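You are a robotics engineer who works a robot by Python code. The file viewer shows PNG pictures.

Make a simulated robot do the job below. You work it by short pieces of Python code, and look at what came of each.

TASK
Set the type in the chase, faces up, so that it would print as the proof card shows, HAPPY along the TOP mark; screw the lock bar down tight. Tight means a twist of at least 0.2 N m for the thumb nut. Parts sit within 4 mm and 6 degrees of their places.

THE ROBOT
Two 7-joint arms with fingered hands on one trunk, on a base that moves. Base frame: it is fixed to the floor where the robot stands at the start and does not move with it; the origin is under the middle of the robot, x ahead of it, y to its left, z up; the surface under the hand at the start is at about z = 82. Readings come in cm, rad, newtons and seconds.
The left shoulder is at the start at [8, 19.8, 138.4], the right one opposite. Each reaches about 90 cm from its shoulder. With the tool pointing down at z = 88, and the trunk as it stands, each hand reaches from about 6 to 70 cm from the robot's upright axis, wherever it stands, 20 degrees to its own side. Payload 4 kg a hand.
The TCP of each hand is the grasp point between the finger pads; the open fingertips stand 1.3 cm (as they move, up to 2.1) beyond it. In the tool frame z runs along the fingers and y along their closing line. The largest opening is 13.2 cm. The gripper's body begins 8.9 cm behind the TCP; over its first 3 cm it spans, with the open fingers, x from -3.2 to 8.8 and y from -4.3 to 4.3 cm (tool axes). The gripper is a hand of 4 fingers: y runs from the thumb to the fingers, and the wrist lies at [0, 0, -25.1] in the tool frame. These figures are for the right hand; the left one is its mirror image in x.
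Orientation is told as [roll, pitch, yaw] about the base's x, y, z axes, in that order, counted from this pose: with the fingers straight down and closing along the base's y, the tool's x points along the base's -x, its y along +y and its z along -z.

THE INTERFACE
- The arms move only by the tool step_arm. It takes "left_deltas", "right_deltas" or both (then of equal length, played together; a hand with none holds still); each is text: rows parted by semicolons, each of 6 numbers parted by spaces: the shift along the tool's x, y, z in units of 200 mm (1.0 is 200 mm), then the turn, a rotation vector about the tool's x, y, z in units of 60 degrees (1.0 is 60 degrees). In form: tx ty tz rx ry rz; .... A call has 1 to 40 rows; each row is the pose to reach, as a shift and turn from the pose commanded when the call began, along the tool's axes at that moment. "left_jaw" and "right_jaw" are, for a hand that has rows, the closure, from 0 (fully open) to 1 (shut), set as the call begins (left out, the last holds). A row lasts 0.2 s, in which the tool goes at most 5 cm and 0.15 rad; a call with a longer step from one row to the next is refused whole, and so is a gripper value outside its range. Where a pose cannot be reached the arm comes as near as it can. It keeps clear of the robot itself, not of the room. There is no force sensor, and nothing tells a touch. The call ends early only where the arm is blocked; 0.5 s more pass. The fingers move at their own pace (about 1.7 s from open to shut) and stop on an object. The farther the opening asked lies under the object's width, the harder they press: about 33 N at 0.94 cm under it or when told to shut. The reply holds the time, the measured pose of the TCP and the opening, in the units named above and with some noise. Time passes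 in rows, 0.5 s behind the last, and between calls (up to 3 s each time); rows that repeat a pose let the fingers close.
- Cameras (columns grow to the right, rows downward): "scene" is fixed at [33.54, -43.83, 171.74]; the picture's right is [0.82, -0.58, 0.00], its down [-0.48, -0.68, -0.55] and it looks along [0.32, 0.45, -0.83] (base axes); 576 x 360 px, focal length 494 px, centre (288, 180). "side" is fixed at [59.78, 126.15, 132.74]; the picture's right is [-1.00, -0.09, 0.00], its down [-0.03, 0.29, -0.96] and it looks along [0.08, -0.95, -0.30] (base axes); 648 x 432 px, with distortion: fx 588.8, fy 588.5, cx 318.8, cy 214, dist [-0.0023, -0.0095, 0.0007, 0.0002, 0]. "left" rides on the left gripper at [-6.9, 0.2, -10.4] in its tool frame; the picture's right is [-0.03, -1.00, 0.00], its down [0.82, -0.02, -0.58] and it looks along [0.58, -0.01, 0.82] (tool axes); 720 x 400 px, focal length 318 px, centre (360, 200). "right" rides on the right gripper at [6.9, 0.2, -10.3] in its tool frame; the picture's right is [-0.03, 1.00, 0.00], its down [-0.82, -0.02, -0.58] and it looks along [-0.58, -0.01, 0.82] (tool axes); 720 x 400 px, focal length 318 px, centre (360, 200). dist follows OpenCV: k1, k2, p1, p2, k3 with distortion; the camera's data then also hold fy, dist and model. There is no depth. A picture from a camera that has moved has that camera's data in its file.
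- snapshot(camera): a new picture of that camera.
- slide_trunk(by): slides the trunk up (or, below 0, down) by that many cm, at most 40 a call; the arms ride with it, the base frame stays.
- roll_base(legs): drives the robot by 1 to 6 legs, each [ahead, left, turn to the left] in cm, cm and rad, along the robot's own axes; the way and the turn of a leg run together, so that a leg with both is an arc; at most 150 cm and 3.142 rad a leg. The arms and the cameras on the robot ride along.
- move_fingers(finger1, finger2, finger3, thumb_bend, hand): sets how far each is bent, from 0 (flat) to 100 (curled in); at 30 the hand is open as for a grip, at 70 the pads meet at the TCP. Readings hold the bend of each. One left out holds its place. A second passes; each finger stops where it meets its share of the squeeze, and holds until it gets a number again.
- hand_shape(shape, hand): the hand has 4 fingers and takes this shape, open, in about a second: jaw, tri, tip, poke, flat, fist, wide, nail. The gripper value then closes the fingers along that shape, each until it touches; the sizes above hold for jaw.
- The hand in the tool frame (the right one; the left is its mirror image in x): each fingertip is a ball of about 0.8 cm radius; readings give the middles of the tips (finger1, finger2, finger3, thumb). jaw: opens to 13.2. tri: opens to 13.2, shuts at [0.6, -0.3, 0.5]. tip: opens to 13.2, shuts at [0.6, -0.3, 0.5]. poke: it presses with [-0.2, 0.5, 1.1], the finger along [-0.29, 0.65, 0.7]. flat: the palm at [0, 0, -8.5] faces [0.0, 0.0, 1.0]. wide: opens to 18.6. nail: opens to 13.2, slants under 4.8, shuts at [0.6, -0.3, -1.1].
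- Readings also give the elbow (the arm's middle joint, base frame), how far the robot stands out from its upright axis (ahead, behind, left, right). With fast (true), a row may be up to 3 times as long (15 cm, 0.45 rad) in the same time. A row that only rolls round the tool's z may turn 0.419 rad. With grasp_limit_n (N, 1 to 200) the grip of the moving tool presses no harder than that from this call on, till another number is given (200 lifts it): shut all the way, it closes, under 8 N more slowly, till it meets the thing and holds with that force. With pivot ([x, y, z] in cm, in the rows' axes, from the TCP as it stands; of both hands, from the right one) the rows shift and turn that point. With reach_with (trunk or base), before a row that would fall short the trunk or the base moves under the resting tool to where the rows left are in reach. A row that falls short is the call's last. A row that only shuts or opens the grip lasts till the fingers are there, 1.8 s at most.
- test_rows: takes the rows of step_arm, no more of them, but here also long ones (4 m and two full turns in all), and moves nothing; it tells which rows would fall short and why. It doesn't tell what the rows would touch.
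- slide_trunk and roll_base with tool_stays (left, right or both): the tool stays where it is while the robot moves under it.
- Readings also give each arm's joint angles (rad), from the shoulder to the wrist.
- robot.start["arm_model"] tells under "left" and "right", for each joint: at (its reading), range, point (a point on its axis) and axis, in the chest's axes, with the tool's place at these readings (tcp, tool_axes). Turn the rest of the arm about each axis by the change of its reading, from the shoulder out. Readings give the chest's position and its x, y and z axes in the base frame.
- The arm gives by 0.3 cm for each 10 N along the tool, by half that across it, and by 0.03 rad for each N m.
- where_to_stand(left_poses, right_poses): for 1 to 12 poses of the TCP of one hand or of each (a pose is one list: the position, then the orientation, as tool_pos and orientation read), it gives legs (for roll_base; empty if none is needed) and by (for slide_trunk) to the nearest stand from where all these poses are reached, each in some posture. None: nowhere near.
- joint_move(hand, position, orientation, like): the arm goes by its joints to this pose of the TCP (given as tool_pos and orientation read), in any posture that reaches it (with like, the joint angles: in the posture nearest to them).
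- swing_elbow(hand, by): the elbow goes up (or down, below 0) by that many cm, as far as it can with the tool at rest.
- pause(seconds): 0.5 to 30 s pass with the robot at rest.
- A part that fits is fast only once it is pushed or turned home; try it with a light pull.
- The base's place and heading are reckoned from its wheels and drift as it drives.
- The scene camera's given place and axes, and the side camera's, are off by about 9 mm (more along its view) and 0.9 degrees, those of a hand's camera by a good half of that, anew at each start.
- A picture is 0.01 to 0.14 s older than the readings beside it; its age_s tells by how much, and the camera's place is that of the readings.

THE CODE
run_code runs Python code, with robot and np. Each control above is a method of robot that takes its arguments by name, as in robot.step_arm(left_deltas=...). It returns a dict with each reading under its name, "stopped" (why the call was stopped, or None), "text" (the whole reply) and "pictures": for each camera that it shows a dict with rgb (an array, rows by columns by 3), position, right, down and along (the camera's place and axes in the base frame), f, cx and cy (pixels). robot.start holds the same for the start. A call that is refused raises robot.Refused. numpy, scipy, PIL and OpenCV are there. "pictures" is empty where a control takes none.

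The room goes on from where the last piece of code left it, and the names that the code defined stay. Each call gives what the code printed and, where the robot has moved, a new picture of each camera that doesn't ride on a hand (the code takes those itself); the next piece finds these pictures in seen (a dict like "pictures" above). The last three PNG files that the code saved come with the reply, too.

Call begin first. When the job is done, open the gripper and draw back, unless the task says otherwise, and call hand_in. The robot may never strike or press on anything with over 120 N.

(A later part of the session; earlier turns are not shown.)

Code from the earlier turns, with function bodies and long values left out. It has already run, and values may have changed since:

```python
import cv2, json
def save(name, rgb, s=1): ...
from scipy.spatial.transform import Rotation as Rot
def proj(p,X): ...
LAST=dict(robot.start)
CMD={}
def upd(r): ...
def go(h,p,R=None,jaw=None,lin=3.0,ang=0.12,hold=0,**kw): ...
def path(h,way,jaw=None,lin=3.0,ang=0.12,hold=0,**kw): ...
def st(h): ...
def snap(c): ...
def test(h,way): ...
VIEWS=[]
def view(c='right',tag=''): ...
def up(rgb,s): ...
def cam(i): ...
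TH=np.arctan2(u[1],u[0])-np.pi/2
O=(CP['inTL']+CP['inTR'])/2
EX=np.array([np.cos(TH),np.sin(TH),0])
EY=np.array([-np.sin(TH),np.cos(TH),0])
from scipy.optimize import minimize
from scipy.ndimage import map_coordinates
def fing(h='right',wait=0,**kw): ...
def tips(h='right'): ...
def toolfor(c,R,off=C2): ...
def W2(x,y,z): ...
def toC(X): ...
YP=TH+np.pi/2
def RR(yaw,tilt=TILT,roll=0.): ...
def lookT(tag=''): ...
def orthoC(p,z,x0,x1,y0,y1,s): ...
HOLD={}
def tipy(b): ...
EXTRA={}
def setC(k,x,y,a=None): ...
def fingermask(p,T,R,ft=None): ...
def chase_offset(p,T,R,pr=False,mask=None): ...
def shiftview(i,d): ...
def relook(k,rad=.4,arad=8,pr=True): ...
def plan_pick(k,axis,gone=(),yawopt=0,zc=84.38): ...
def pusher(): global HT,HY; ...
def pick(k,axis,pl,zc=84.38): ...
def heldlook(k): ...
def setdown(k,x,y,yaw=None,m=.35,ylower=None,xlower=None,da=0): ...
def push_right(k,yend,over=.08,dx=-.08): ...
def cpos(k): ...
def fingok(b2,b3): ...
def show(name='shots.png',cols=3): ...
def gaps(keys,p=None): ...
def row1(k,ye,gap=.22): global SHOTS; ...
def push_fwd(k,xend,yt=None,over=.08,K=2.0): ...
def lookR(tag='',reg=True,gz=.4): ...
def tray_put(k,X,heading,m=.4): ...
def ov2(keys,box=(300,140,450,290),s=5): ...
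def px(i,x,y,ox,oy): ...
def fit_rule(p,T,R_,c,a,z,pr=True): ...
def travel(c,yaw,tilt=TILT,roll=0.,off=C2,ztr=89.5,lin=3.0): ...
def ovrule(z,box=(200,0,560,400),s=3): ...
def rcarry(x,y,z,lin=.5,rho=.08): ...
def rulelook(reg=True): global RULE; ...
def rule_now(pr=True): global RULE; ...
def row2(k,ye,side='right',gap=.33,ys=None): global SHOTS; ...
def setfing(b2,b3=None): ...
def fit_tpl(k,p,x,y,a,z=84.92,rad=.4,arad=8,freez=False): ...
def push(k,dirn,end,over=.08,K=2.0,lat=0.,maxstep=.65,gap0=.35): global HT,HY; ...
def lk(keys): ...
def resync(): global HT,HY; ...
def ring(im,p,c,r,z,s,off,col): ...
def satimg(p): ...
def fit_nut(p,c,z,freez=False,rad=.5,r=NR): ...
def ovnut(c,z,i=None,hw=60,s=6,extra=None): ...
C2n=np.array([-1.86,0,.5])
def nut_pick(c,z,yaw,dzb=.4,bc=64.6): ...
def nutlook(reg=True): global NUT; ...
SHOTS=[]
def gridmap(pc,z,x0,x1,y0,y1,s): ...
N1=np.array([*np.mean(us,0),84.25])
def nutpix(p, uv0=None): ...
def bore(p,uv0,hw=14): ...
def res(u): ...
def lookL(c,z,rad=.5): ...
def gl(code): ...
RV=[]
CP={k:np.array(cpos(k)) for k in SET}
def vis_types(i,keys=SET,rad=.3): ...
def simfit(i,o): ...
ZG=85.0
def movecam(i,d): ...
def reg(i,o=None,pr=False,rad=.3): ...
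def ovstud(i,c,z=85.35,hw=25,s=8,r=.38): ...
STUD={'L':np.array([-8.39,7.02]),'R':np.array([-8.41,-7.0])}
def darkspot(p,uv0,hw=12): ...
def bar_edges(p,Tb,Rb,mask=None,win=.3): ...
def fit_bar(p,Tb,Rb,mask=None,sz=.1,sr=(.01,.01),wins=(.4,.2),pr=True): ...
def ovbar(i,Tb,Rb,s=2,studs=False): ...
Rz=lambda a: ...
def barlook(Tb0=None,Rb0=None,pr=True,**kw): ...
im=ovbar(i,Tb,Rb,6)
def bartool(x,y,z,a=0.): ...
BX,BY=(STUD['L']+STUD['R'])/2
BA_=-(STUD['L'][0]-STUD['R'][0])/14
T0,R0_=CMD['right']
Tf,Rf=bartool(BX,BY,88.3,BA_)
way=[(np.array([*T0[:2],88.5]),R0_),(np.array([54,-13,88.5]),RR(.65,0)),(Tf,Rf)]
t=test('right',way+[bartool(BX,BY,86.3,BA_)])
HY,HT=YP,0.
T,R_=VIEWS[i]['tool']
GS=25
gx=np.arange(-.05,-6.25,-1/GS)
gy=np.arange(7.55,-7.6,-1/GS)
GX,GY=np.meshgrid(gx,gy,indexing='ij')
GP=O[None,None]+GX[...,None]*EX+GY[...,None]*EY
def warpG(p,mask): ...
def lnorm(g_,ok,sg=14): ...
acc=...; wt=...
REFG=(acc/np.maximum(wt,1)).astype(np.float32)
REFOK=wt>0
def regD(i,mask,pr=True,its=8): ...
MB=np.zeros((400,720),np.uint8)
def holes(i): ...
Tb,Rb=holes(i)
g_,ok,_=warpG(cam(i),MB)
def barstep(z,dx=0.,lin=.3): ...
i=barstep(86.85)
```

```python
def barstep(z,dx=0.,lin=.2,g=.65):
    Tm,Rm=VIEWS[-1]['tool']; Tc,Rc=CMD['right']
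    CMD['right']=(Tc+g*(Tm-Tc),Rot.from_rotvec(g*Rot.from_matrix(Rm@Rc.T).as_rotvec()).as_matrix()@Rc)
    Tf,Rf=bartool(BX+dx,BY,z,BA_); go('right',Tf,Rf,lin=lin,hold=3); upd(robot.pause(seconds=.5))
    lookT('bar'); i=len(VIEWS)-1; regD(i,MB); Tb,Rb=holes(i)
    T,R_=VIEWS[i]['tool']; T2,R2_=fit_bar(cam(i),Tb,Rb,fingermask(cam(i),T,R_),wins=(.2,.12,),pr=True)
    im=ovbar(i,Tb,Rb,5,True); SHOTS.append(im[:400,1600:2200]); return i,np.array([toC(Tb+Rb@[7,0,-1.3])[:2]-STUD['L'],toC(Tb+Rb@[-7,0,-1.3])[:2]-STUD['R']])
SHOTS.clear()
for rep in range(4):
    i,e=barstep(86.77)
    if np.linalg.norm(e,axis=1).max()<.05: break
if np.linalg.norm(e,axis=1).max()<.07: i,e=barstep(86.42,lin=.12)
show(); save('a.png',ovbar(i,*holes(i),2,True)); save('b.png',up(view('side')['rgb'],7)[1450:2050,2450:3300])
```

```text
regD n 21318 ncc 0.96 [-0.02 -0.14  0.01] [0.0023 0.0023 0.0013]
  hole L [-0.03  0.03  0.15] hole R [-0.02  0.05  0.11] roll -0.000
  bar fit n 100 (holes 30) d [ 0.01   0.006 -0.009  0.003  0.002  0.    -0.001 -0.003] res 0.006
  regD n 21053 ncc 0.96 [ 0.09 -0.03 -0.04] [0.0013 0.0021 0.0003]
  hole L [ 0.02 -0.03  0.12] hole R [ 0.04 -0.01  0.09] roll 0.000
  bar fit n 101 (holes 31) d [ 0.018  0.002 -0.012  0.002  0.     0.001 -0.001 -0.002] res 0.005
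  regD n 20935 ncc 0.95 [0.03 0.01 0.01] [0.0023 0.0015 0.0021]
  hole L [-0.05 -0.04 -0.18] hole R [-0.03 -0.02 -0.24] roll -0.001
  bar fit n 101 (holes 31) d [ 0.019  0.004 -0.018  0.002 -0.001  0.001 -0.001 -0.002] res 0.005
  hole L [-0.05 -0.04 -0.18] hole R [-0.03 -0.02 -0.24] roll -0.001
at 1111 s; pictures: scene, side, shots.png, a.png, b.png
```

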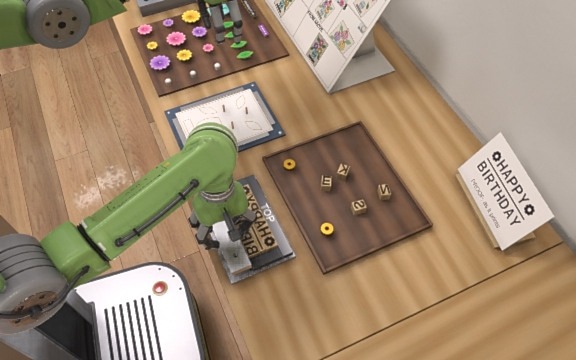

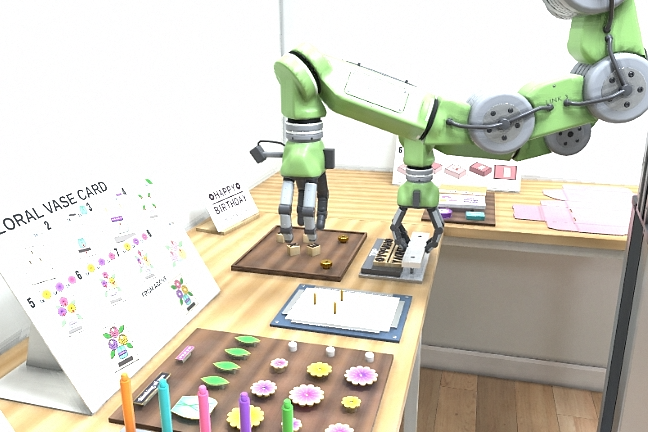

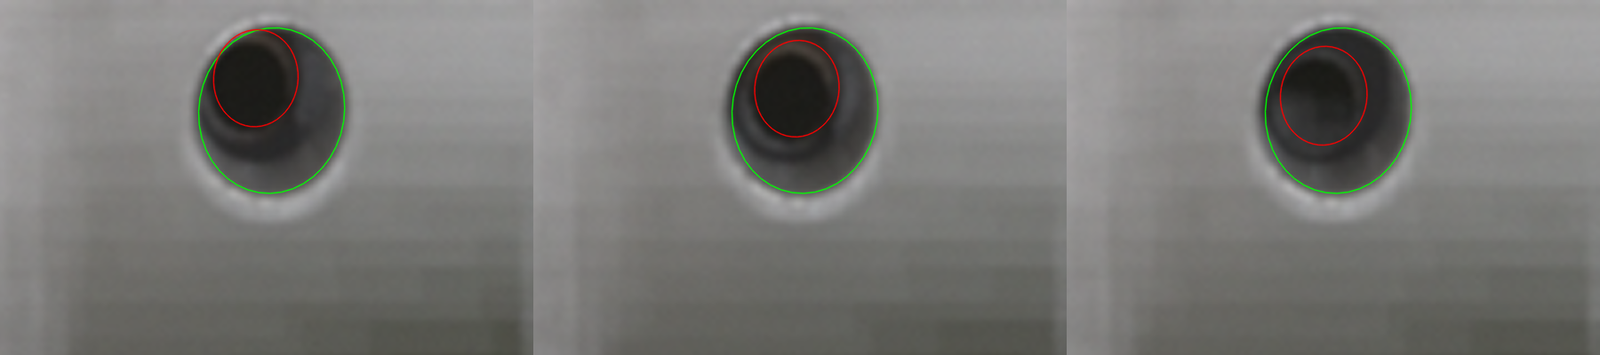

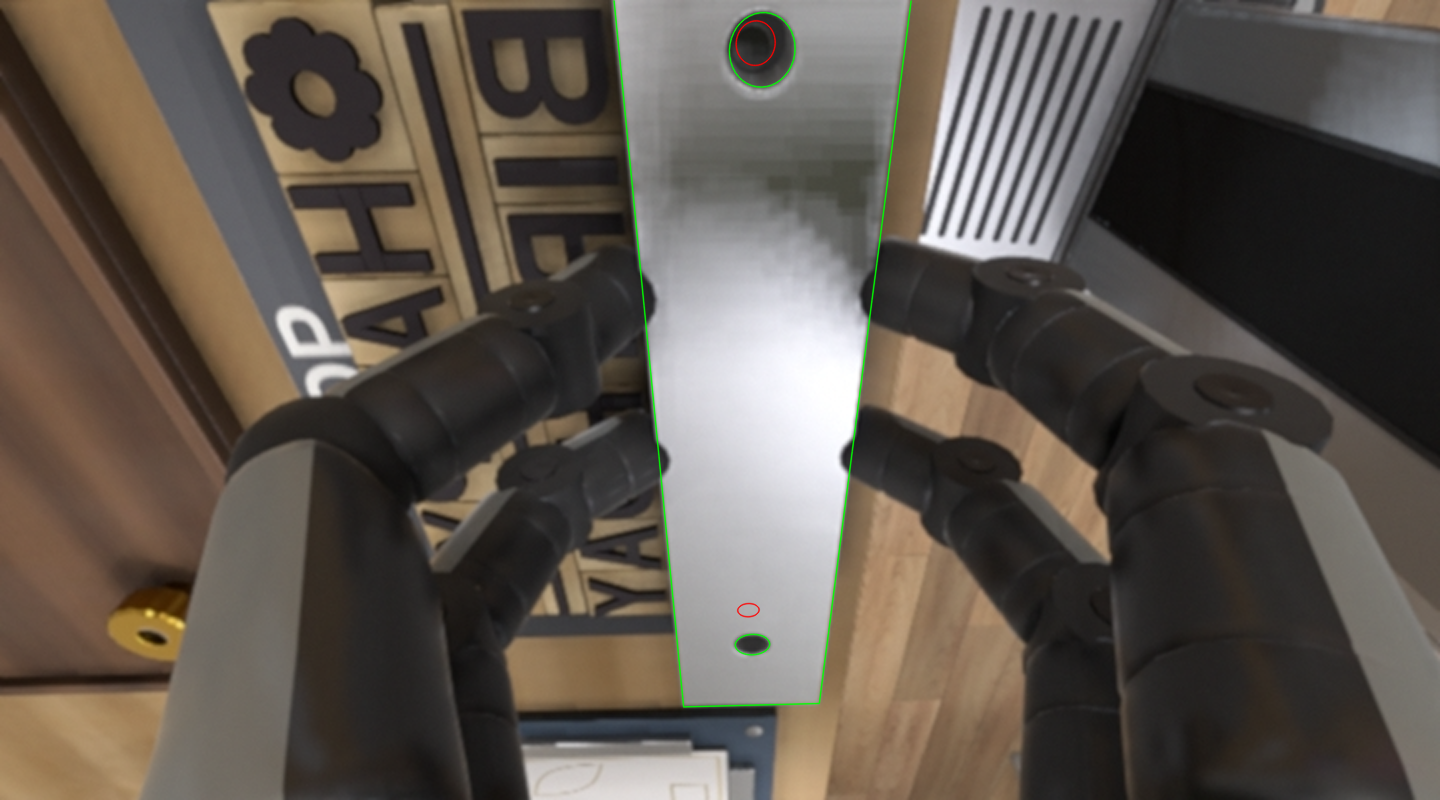

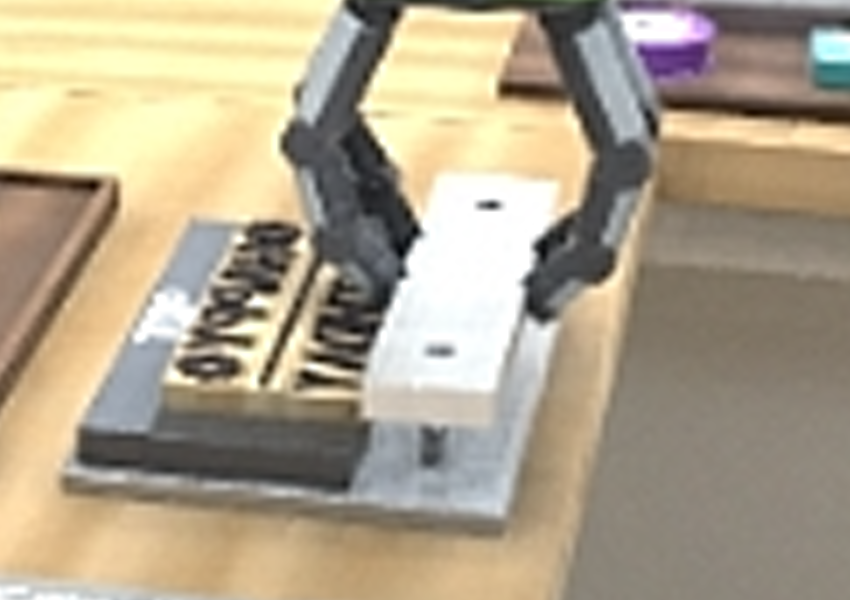

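```python
SHOTS.clear(); i,e=barstep(86.27,lin=.1,g=.4)
Tb,Rb=holes(i)
if toC(Tb)[2]<86.42 and abs(Rb[2,0])<.012:
    go('right',*CMD['right'],jaw=.64,hold=5); print(tips())
    go('right',CMD['right'][0]+[0,0,3],CMD['right'][1],lin=.6,hold=2)
    lookT('bar down'); i=len(VIEWS)-1; regD(i,fingermask(cam(i),*VIEWS[i]['tool']))
    Tb,Rb=W2(BX,BY,84.0),Rz(YP+BA_); save('a.png',ovbar(i,Tb,Rb,2,True)); save('b.png',up(view('side')['rgb'],7)[1450:2050,2450:3300])
```

```text
Traceback (most recent call last):
  File "code112", line 1, in <module>
    SHOTS.clear(); i,e=barstep(86.27,lin=.1,g=.4)
                       ~~~~~~~^^^^^^^^^^^^^^^^^^^
  File "code111", line 2, in barstep
    Tm,Rm=VIEWS[-1]['tool']; Tc,Rc=CMD['right']
    ^^^^^
TypeError: cannot unpack non-iterable NoneType object
at 1111 s; pictures: none, as the robot has not moved
```

```python
lookT('bar'); regD(len(VIEWS)-1,MB); holes(len(VIEWS)-1)
SHOTS.clear(); i,e=barstep(86.27,lin=.1,g=.4)
Tb,Rb=holes(i)
if toC(Tb)[2]<86.42 and abs(Rb[2,0])<.012:
    go('right',*CMD['right'],jaw=.64,hold=5); print(tips())
    go('right',CMD['right'][0]+[0,0,3],CMD['right'][1],lin=.6,hold=2)
    lookT('bar down'); i=len(VIEWS)-1; regD(i,fingermask(cam(i),*VIEWS[i]['tool']))
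    Tb,Rb=W2(BX,BY,84.0),Rz(YP+BA_); save('a.png',ovbar(i,Tb,Rb,2,True)); save('b.png',up(snap('side')['rgb'],7)[1450:2050,2450:3300])
```

```text
regD n 20932 ncc 0.95 [0.03 0.01 0.01] [0.0023 0.0015 0.0021]
  hole L [-0.05 -0.04 -0.18] hole R [-0.03 -0.02 -0.24] roll -0.001
  regD n 20629 ncc 0.96 [ 0.09 -0.13 -0.01] [0.0015 0.0018 0.003 ]
  hole L [-0.03 -0.02 -0.32] hole R [ 0.01  0.   -0.27] roll 0.003
  bar fit n 100 (holes 31) d [ 0.007  0.004 -0.009 -0.006 -0.003  0.002 -0.    -0.001] res 0.005
  hole L [-0.03 -0.02 -0.32] hole R [ 0.01  0.   -0.27] roll 0.003
[[ 1.81  2.99  0.53]
 [-1.8   3.03  0.49]
 [-1.79 -2.9   0.49]
 [ 1.81 -3.02  0.53]]
  regD n 24966 ncc 0.96 [ 0.07 -0.04  0.01] [-0.0012  0.0024  0.0015]
at 1116 s; pictures: scene, side, a.png, b.png
```

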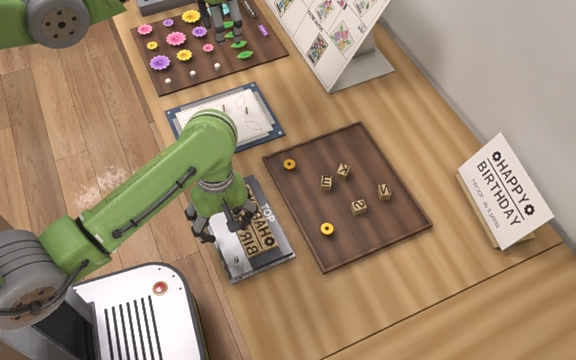

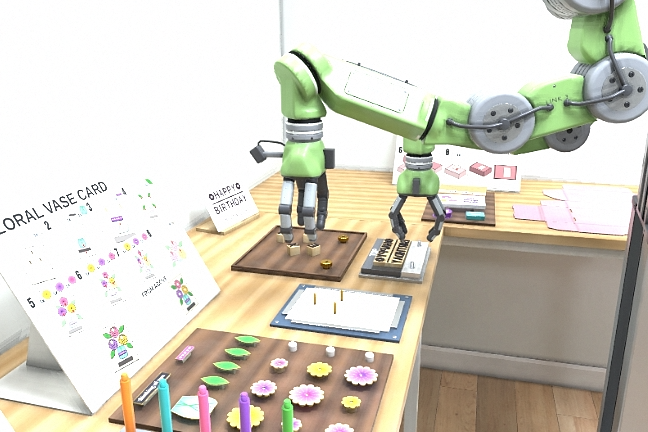

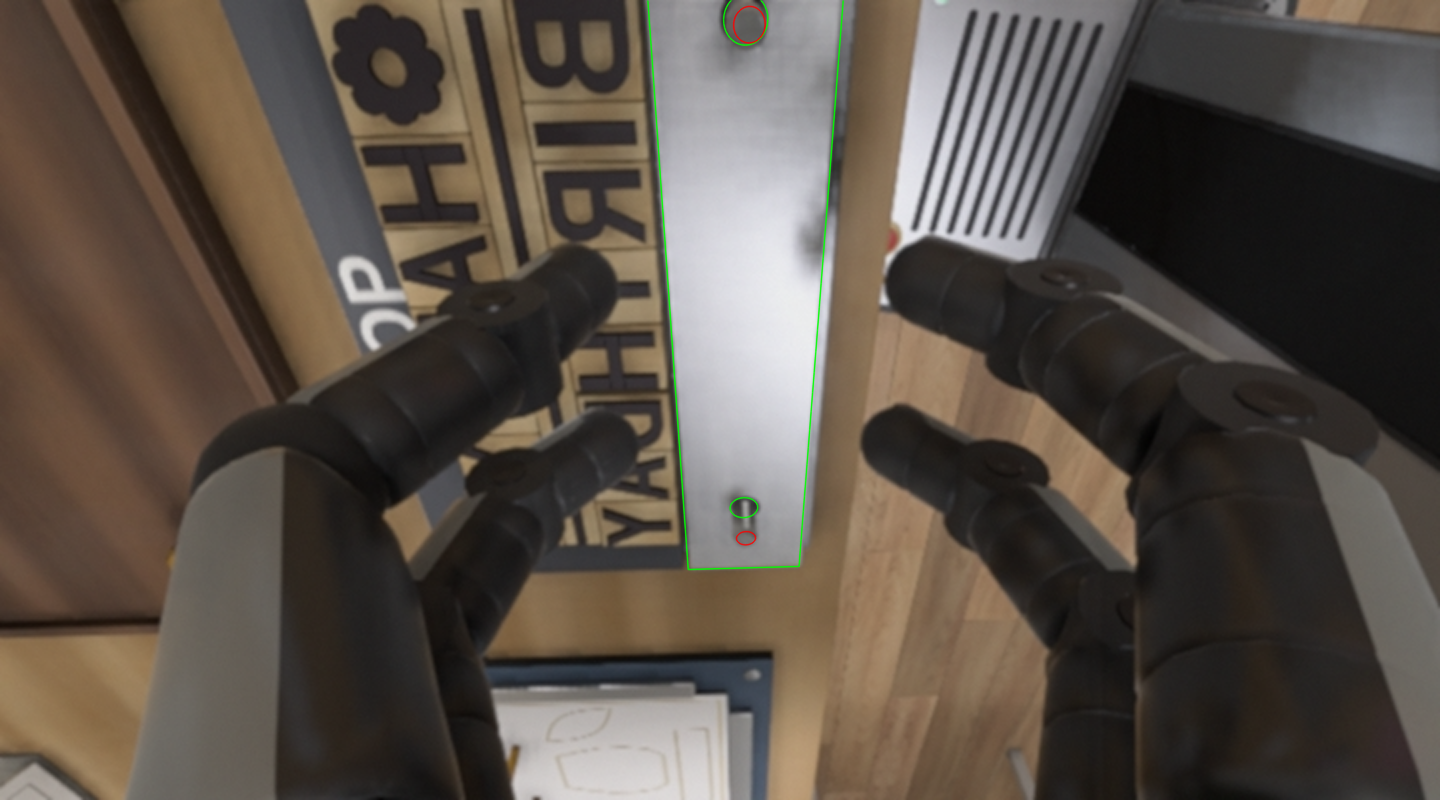

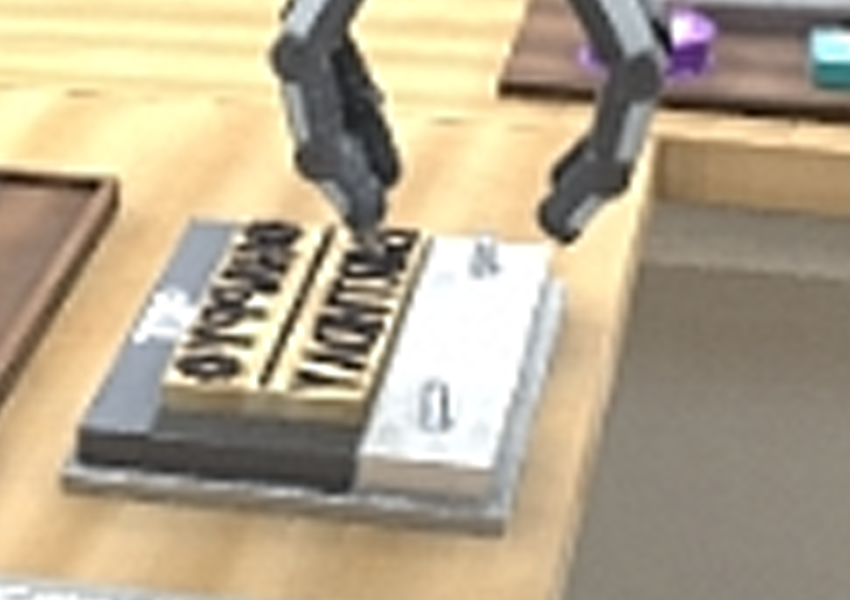

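```python
CMD['right']=VIEWS[-1]['tool']; resync()
travel(W2(-7,0,93),TH+np.pi,.22,ztr=91)
fing(finger1=45,thumb_bend=45,finger2=58.5,finger3=58.5,wait=1.5); print(tips())
lookT('bar seated'); i=len(VIEWS)-1; m_=fingermask(cam(i),*VIEWS[i]['tool']); o=vis_types(i); regD(i,m_); o=vis_types(i)
print({k:np.round(o[k]-CP[k],2).tolist() for k in o})
Tb,Rb=fit_bar(cam(i),W2(BX,BY,84.0),Rz(YP),m_,wins=(.2,.12)); print(np.round(toC(Tb),2),np.round(Rb[2],3))
save('a.png',orthoC(cam(i),84.5,-13,4,-12,12,50))
EXTRA['bar']=(*W2(BX,BY,0)[:2],TH,4,20,84.0)
for k_ in('L','R'): EXTRA['stud'+k_]=(*W2(*STUD[k_],0)[:2],TH,.7,.7,85.4)
travel([*N1[:2],89],TH+np.pi,.22,off=C2n,ztr=89); p,_=lookT(); u,s=fit_nut(p,N1,84.25,rad=.6); print(u,s); N1[:2]=u; save('b.png',ovnut(u,84.25))
```

```text
resync [49.65 -1.88 89.36] 1.3952107656767003 0.002994849394612279
[[ 1.85  4.94  0.51]
 [-1.86  2.79  0.55]
 [-1.79 -2.74  0.44]
 [ 1.82 -4.9   0.58]]
  regD n 53599 ncc 0.99 [ 0.03 -0.02 -0.06] [-0.0004  0.0009 -0.0002]
{'D': [-0.02, -0.01], 'P1': [0.0, -0.01], 'R': [0.0, -0.01], 'F1': [0.0, 0.03], 'Y2': [-0.0, 0.01], 'I': [-0.02, -0.02], 'P2': [-0.01, -0.01], 'H1': [-0.01, -0.01], 'A1': [-0.02, 0.0], 'F2': [-0.0, -0.01], 'T': [-0.02, 0.0], 'H2': [0.01, -0.02], 'A2': [0.01, -0.0]}
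  bar fit n 86 (holes 27) d [-0.02  -0.042  0.    -0.003  0.002  0.005  0.019 -0.013] res 0.009
[-8.41 -0.04 84.  ] [-0.002 -0.003  1.   ]
[ 66.76939028 -11.93031616] 0.23790127038955688
at 1124 s; pictures: scene, side, a.png, b.png
```

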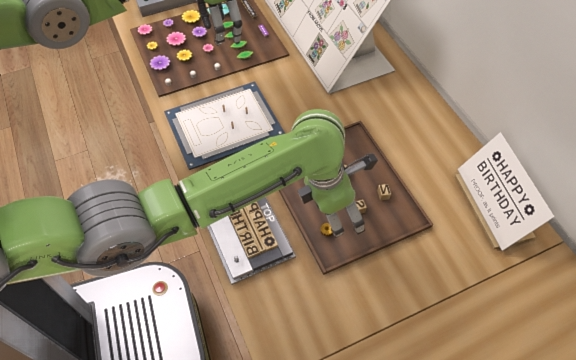

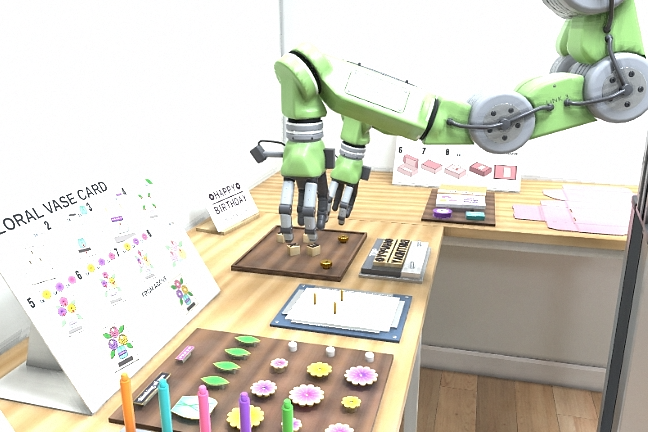

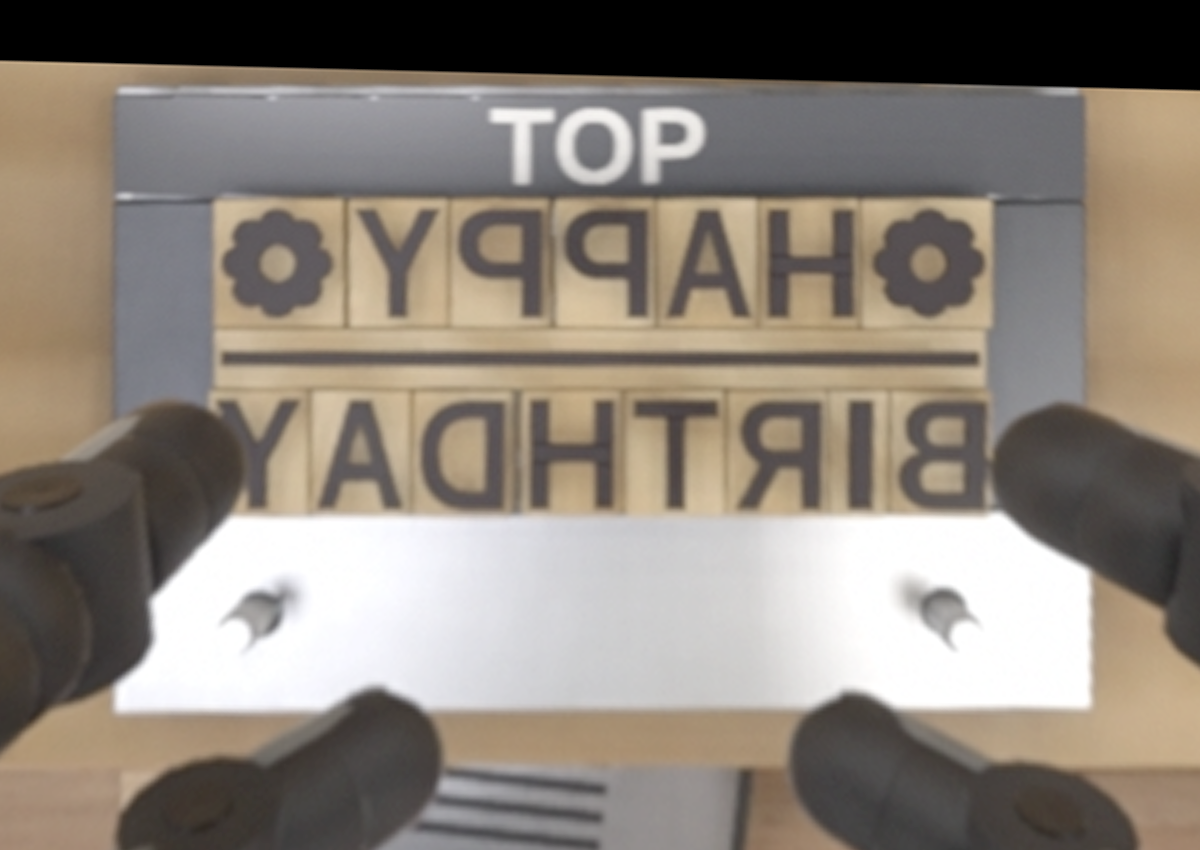

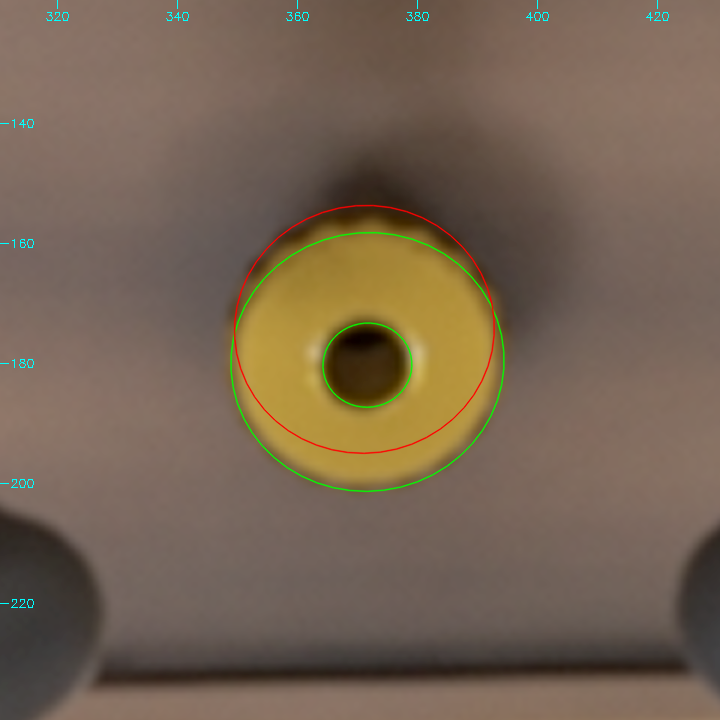

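```python
SHOTS.clear(); nut_pick(N1,84.25,TH+np.pi,dzb=.35,bc=65.5); show()
Q=HOLD['Q']; SR=W2(*STUD['R'],0)
travel([*SR[:2],88.3],TH+np.pi,.22,off=Q,ztr=88.3,lin=1.5); st('right')
for y1 in(4.3,4.1,3.9):
    way=[(toolfor([*SR[:2],86.9],RR(y,.22),Q),RR(y,.22)) for y in list(np.linspace(HY,y1,4))+list(np.linspace(y1,-1.9,14))]
    print(y1,test('right',way)[:300])
save('a.png',lookT()[0]['rgb'],2)
```

```text
nut sc 0.25 hand err [-0.02 -0.08 -0.05]
  nut sc 0.27 hand err [-0.06  0.01 -0.04]
  closed [[-1.73, 1.83, 0.57], [-1.78, -1.67, 0.58]]
  Q [-1.78  0.06  0.24]
  nut [ 66.63 -12.12  88.2 ] chase [10.19 -8.45 88.2 ] Q [-1.83  0.06  0.23] sc 0.26 [-0.   -0.14  0.01]
right pos [50.29, -7.44, 89.0] ori [-0.003, 0.223, 2.96] w 8.33 cmd [50.31 -7.61 88.92] [0.    0.22  2.962] q [-0.267, -0.831, 1.089, 1.414, 2.573, 1.747, -1.953] elbow [13.98, -5.79, 113.95] t 1134.1
4.3 right hand would fall short: row 4, 5, 6, 15, 16, 17, 18 (row 4: joint 5, 7 at its end (1 is at the shoulder); short by 0.6 cm and 0.349 rad; another posture of the arm reaches the last pose; with reach_with the robot looks for a place from which the rows are in reach)
right fingertips at the last p
4.1 right hand would fall short: row 4, 5, 6, 15, 16, 17, 18 (row 4: joint 3, 5, 7 at its end (1 is at the shoulder); short by 0.2 cm and 0.14 rad; another posture of the arm reaches the last pose; with reach_with the robot looks for a place from which the rows are in reach)
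right fingertips at the last
3.9 right hand would fall short: row 15, 16, 17, 18 (row 15: joint 2, 5, 7 at its end (1 is at the shoulder); short by 0.1 cm and 1.798 rad; another posture of the arm reaches the last pose; with reach_with the robot looks for a place from which the rows are in reach)
right fingertips at the last pose,
at 1134 s; pictures: scene, side, shots.png, a.png
```

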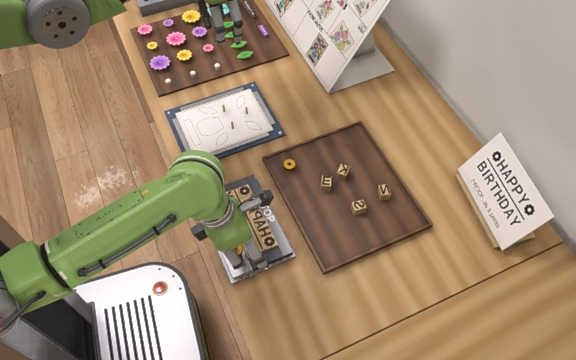

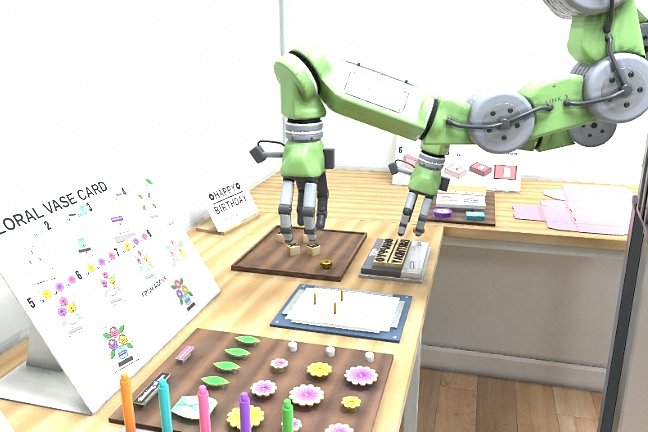

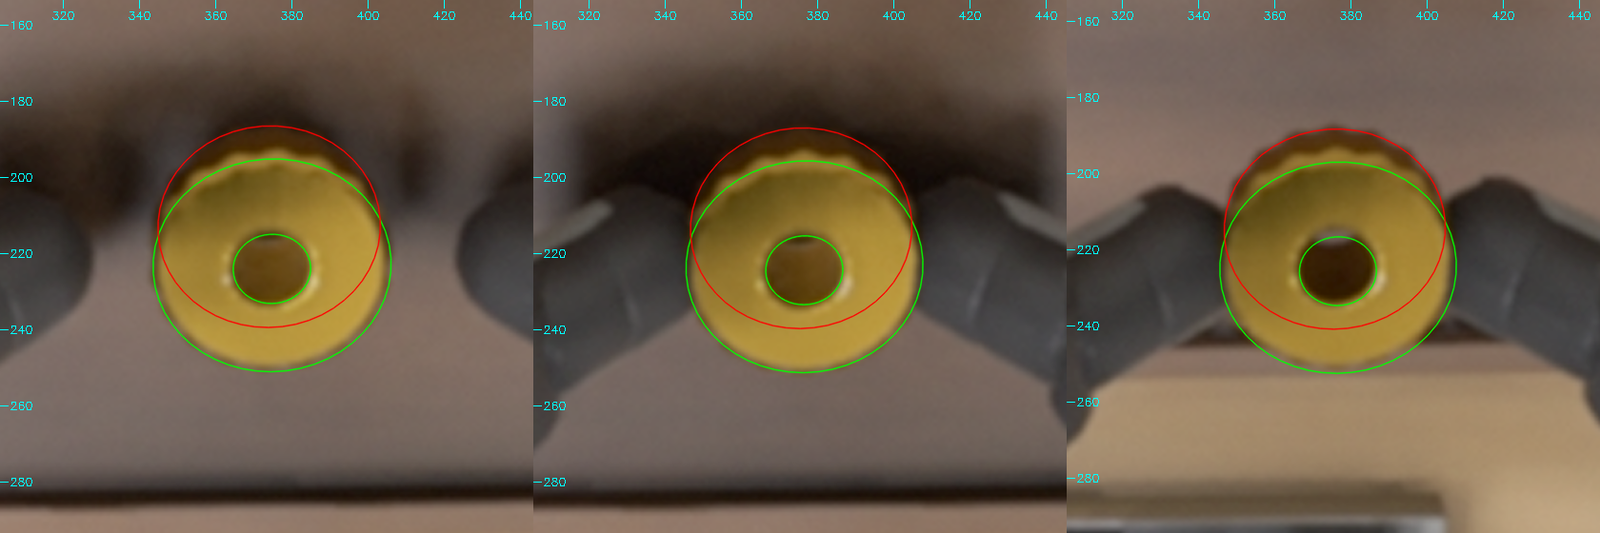

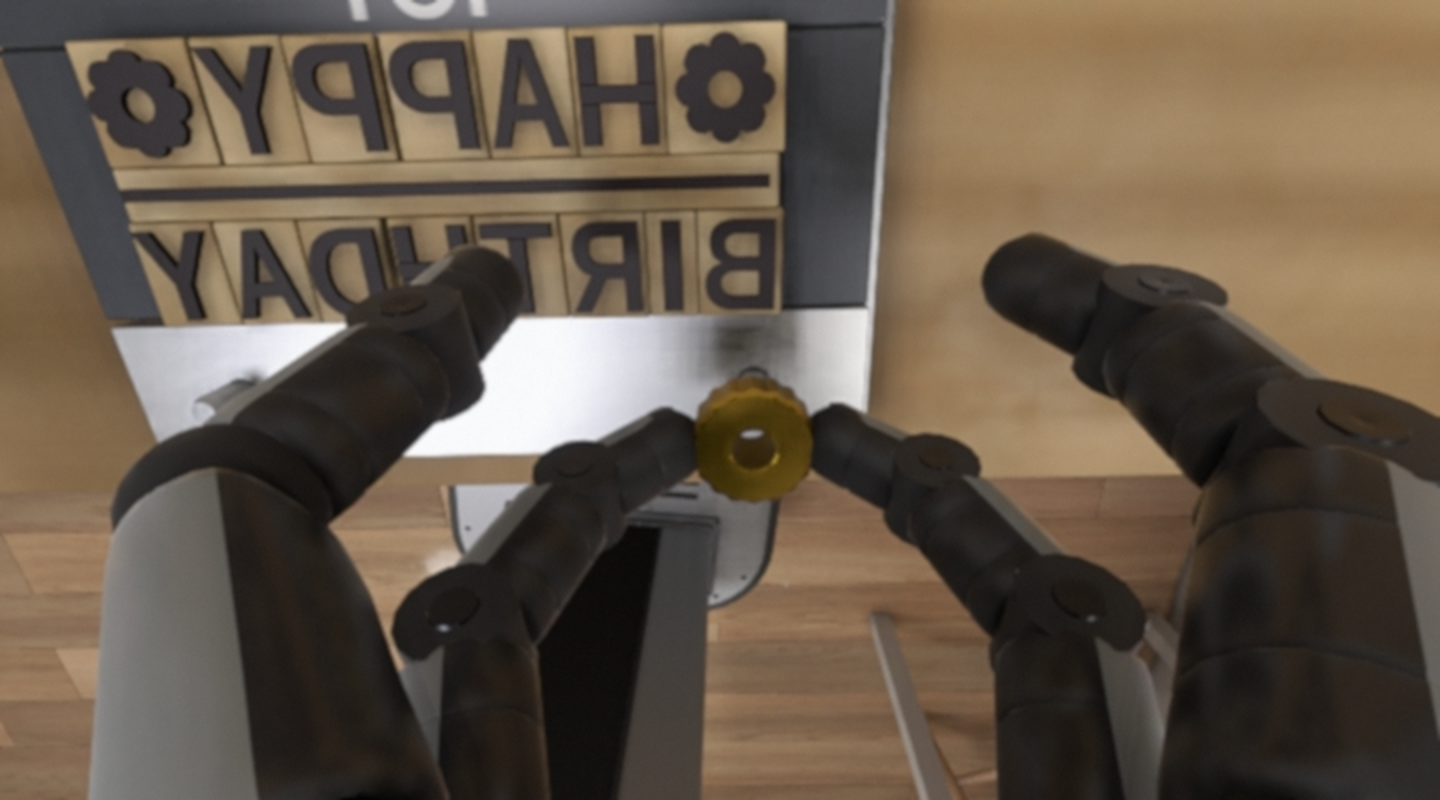

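```python
def fit_bore(p,c,z,r=.44):
    g_=cv2.GaussianBlur(p['rgb'][...,1].astype(np.float32),(0,0),.6); t=np.linspace(0,2*np.pi,48,endpoint=False); N=np.stack([np.cos(t),np.sin(t),0*t],1)
    v=p['position']-[c[0],c[1],z]; v[2]=0; v/=np.linalg.norm(v); N=N[(N@v)<.75]
    def sc(u):
        E=np.array([u[0],u[1],z])+u[2]*N; a=proj(p,E-.05*N); b=proj(p,E+.05*N)
        d=map_coordinates(g_,[b[:,1],b[:,0]],order=1)-map_coordinates(g_,[a[:,1],a[:,0]],order=1); return np.sqrt(abs(d)+4).mean()-(u[2]-r)**2*100
    u0=np.array([c[0],c[1],r]); s_=minimize(lambda u:-sc(u),u0,method='Nelder-Mead',options=dict(initial_simplex=np.vstack([u0,u0+.03*np.eye(3)]),xatol=.002,fatol=1e-4)); return s_.x
def tie(g=.65):
    Tm,Rm=VIEWS[-1]['tool']; Tc,Rc=CMD['right']; LAST['err']=np.round([(Tm-Tc)@EX,(Tm-Tc)@EY,(Tm-Tc)[2]],2)
    CMD['right']=(Tc+g*(Tm-Tc),Rot.from_rotvec(.4*Rot.from_matrix(Rm@Rc.T).as_rotvec()).as_matrix()@Rc)
def nutmask(p,T,R_,X):
    m=fingermask(p,T,R_)
    for dz in(0,-.8): uv=proj(p,X+[0,0,dz]); cv2.circle(m,(int(uv[0]),int(uv[1])),int(1.55*p['f']/np.linalg.norm(X-p['position'])),1,-1)
    return m
def nreg(S,X=None,g=.65,shot=True,pr=False):
    p,(T,R_)=lookT('nut'); i=len(VIEWS)-1; held=X is None
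    if held: X=T+R_@HOLD['Q']
    ok=regD(i,nutmask(p,T,R_,X),pr=pr); p=cam(i); T,R_=VIEWS[i]['tool']
    if held: X=T+R_@HOLD['Q']
    u,s=fit_nut(p,X,X[2],rad=.24); b=fit_bore(p,u,X[2]); U=np.array([*((u+b[:2])/2),X[2]])
    D=U-p['position']; k=((S[:2]-p['position'][:2])@D[:2])/(D[:2]@D[:2]); Z=p['position']+k*D
    if g: tie(g)
    print('  nut off stud',np.round(toC(U)[:2]-toC(S)[:2],2),'(rim-bore %.2f %.2f r %.2f) top %.2f'%(*(toC([*u,0])-toC([*b[:2],0]))[:2],b[2],X[2]),'| if on axis top %.2f side %.2f'%(Z[2],np.linalg.norm(Z[:2]-S[:2])),'| Q',np.round(R_.T@(U-T),2),'hand err',LAST['err'],'' if ok is not None else 'NOREG')
    if shot: SHOTS.append(ovnut(U[:2],U[2],i,hw=55,s=4))
    return U,Z,(T,R_)
SHOTS.clear(); HOLD['Q']=np.array([-1.8,.06,.22])
U,Z,(T,R_)=nreg(SR,pr=True); HOLD['Q']=R_.T@(U-T)
Rn=RR(HY,HT)
for z in(87.4,87.12,87.12):
    go('right',toolfor([*SR[:2],z],Rn,HOLD['Q']),Rn,lin=.3,hold=3); U,Z,(T,R_)=nreg(SR)
show(cols=4); save('b.png',up(snap('side')['rgb'],7)[1450:2050,2450:3300])
```

```text
regD n 48833 ncc 0.97 [-0.06  0.04 -0.04] [-0.0011  0.002   0.001 ]
  nut off stud [0.21 0.16] (rim-bore 0.05 -0.02 r 0.43) top 88.34 | if on axis top 87.92 side 0.14 | Q [-1.78  0.06  0.23] hand err [0.15 0.16 0.03] 
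  nut off stud [0.06 0.06] (rim-bore 0.03 -0.01 r 0.44) top 87.39 | if on axis top 87.27 side 0.06 | Q [-1.76  0.05  0.23] hand err [ 0.04  0.05 -0.01] 
  nut off stud [-0.    0.02] (rim-bore 0.04 -0.01 r 0.43) top 87.13 | if on axis top 87.13 side 0.02 | Q [-1.76  0.05  0.23] hand err [-0.01  0.01  0.  ] 
  nut off stud [ 0.05 -0.05] (rim-bore 0.04 -0.01 r 0.43) top 87.06 | if on axis top 86.97 side 0.06 | Q [-1.76  0.05  0.23] hand err [ 0.04 -0.06 -0.07]
at 1137 s; pictures: scene, side, shots.png, b.png
```

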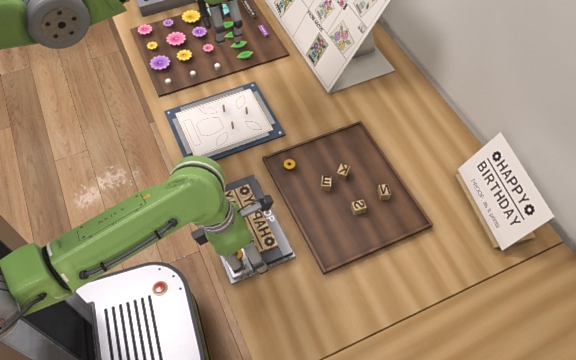

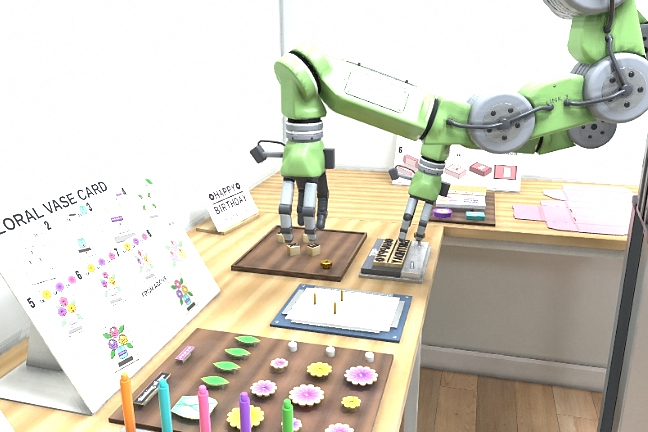

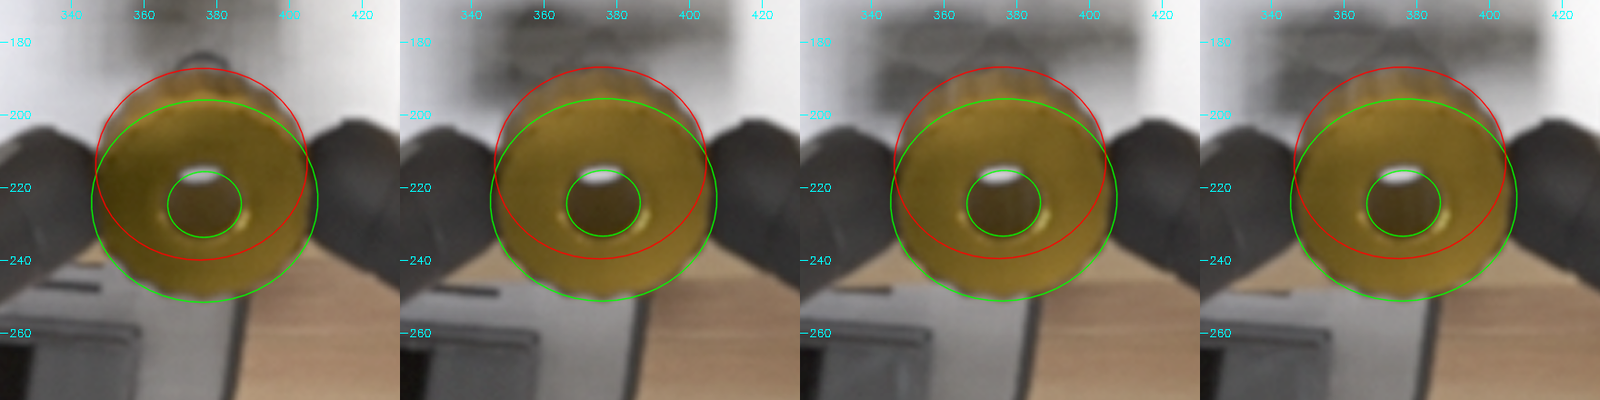

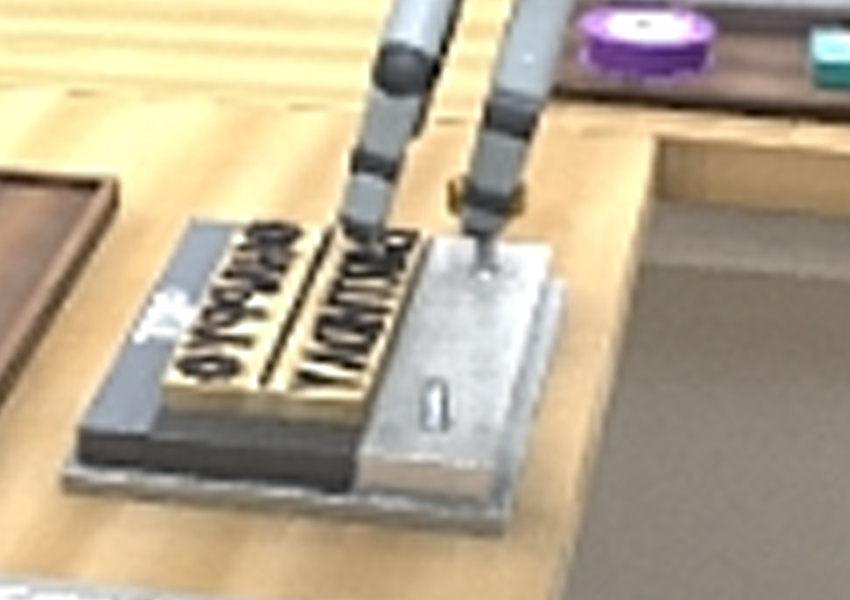

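```python
SHOTS.clear(); HOLD['Q']=np.array([-1.77,.055,.23])
for z in(86.9,86.75,86.6):
    go('right',toolfor([*SR[:2],z],Rn,HOLD['Q']),Rn,lin=.1,hold=3); U,Z,(T,R_)=nreg(SR,g=.3); print('   cmd',z,tips()[1:3].tolist())
    if U[2]>z+.15 or abs(Z[2]-U[2])>.25: break
show(cols=4); save('b.png',up(snap('side')['rgb'],7)[1450:2050,2450:3300])
```

```text
nut off stud [ 0.05 -0.01] (rim-bore 0.08 0.00 r 0.42) top 86.90 | if on axis top 86.81 side 0.01 | Q [-1.76  0.06  0.23] hand err [ 0.03 -0.01  0.02] 
   cmd 86.9 [[-1.73, 1.83, 0.57], [-1.78, -1.67, 0.58]]
  nut off stud [-0.02  0.07] (rim-bore 0.07 0.00 r 0.43) top 86.74 | if on axis top 86.77 side 0.07 | Q [-1.77  0.05  0.23] hand err [-0.03  0.07 -0.01] 
   cmd 86.75 [[-1.73, 1.83, 0.57], [-1.78, -1.67, 0.58]]
  nut off stud [-0.   -0.03] (rim-bore 0.07 -0.00 r 0.43) top 86.61 | if on axis top 86.62 side 0.03 | Q [-1.77  0.05  0.23] hand err [-0.01 -0.03  0.01] 
   cmd 86.6 [[-1.73, 1.83, 0.57], [-1.78, -1.67, 0.58]]
at 1141 s; pictures: scene, side, shots.png, b.png
```

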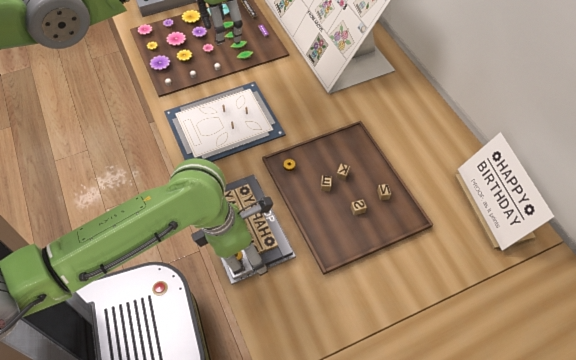

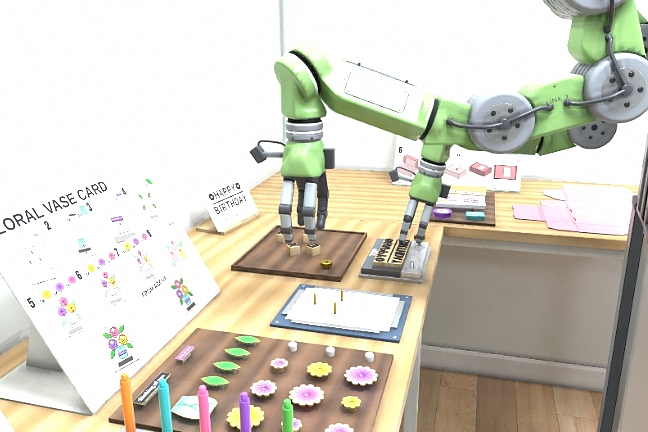

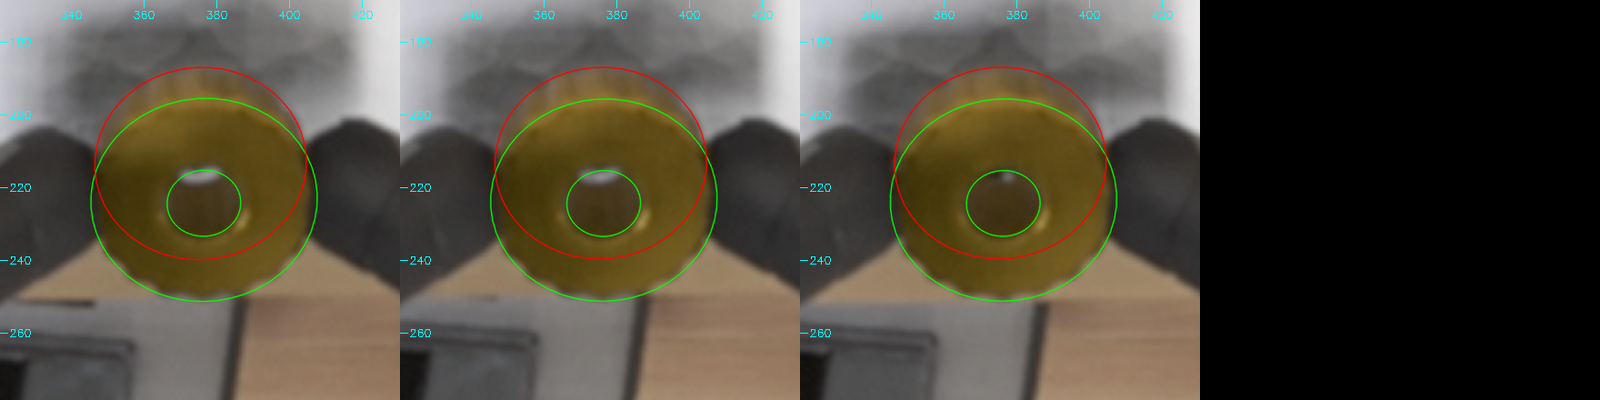

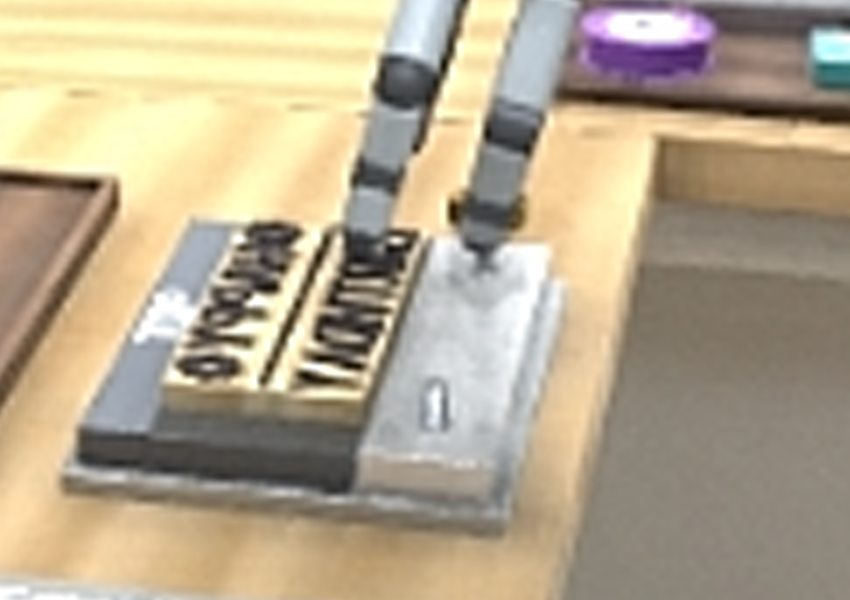

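```python
SHOTS.clear()
for z in(86.45,86.3,86.15,86.0):
    go('right',toolfor([*SR[:2],z],Rn,HOLD['Q']),Rn,lin=.1,hold=3); U,Z,(T,R_)=nreg(SR,g=0); Tc=CMD['right'][0]; print('   cmd',z,np.round(T-Tc,2))
    if U[2]>z+.1 or abs(Z[2]-U[2])>.2: break
show(cols=4); save('b.png',up(snap('side')['rgb'],7)[1450:2050,2450:3300])
```

```text
nut off stud [-0.03  0.  ] (rim-bore 0.07 -0.01 r 0.43) top 86.48 | if on axis top 86.55 side 0.00 | Q [-1.76  0.05  0.23] hand err [-0.01 -0.03  0.01] 
   cmd 86.45 [-0.04  0.01  0.03]
  nut off stud [ 0.01 -0.01] (rim-bore 0.07 -0.00 r 0.43) top 86.35 | if on axis top 86.33 side 0.01 | Q [-1.76  0.05  0.23] hand err [-0.01 -0.03  0.01] 
   cmd 86.3 [-0.   -0.01  0.05]
  nut off stud [0.05 0.04] (rim-bore 0.04 -0.00 r 0.44) top 86.16 | if on axis top 86.05 side 0.03 | Q [-1.76  0.05  0.23] hand err [-0.01 -0.03  0.01] 
   cmd 86.15 [0.05 0.02 0.01]
  nut off stud [0.04 0.04] (rim-bore 0.10 -0.01 r 0.42) top 86.10 | if on axis top 86.01 side 0.04 | Q [-1.71  0.07  0.24] hand err [-0.01 -0.03  0.01] 
   cmd 86.0 [-0.    0.06  0.1 ]
at 1145 s; pictures: scene, side, shots.png, b.png
```

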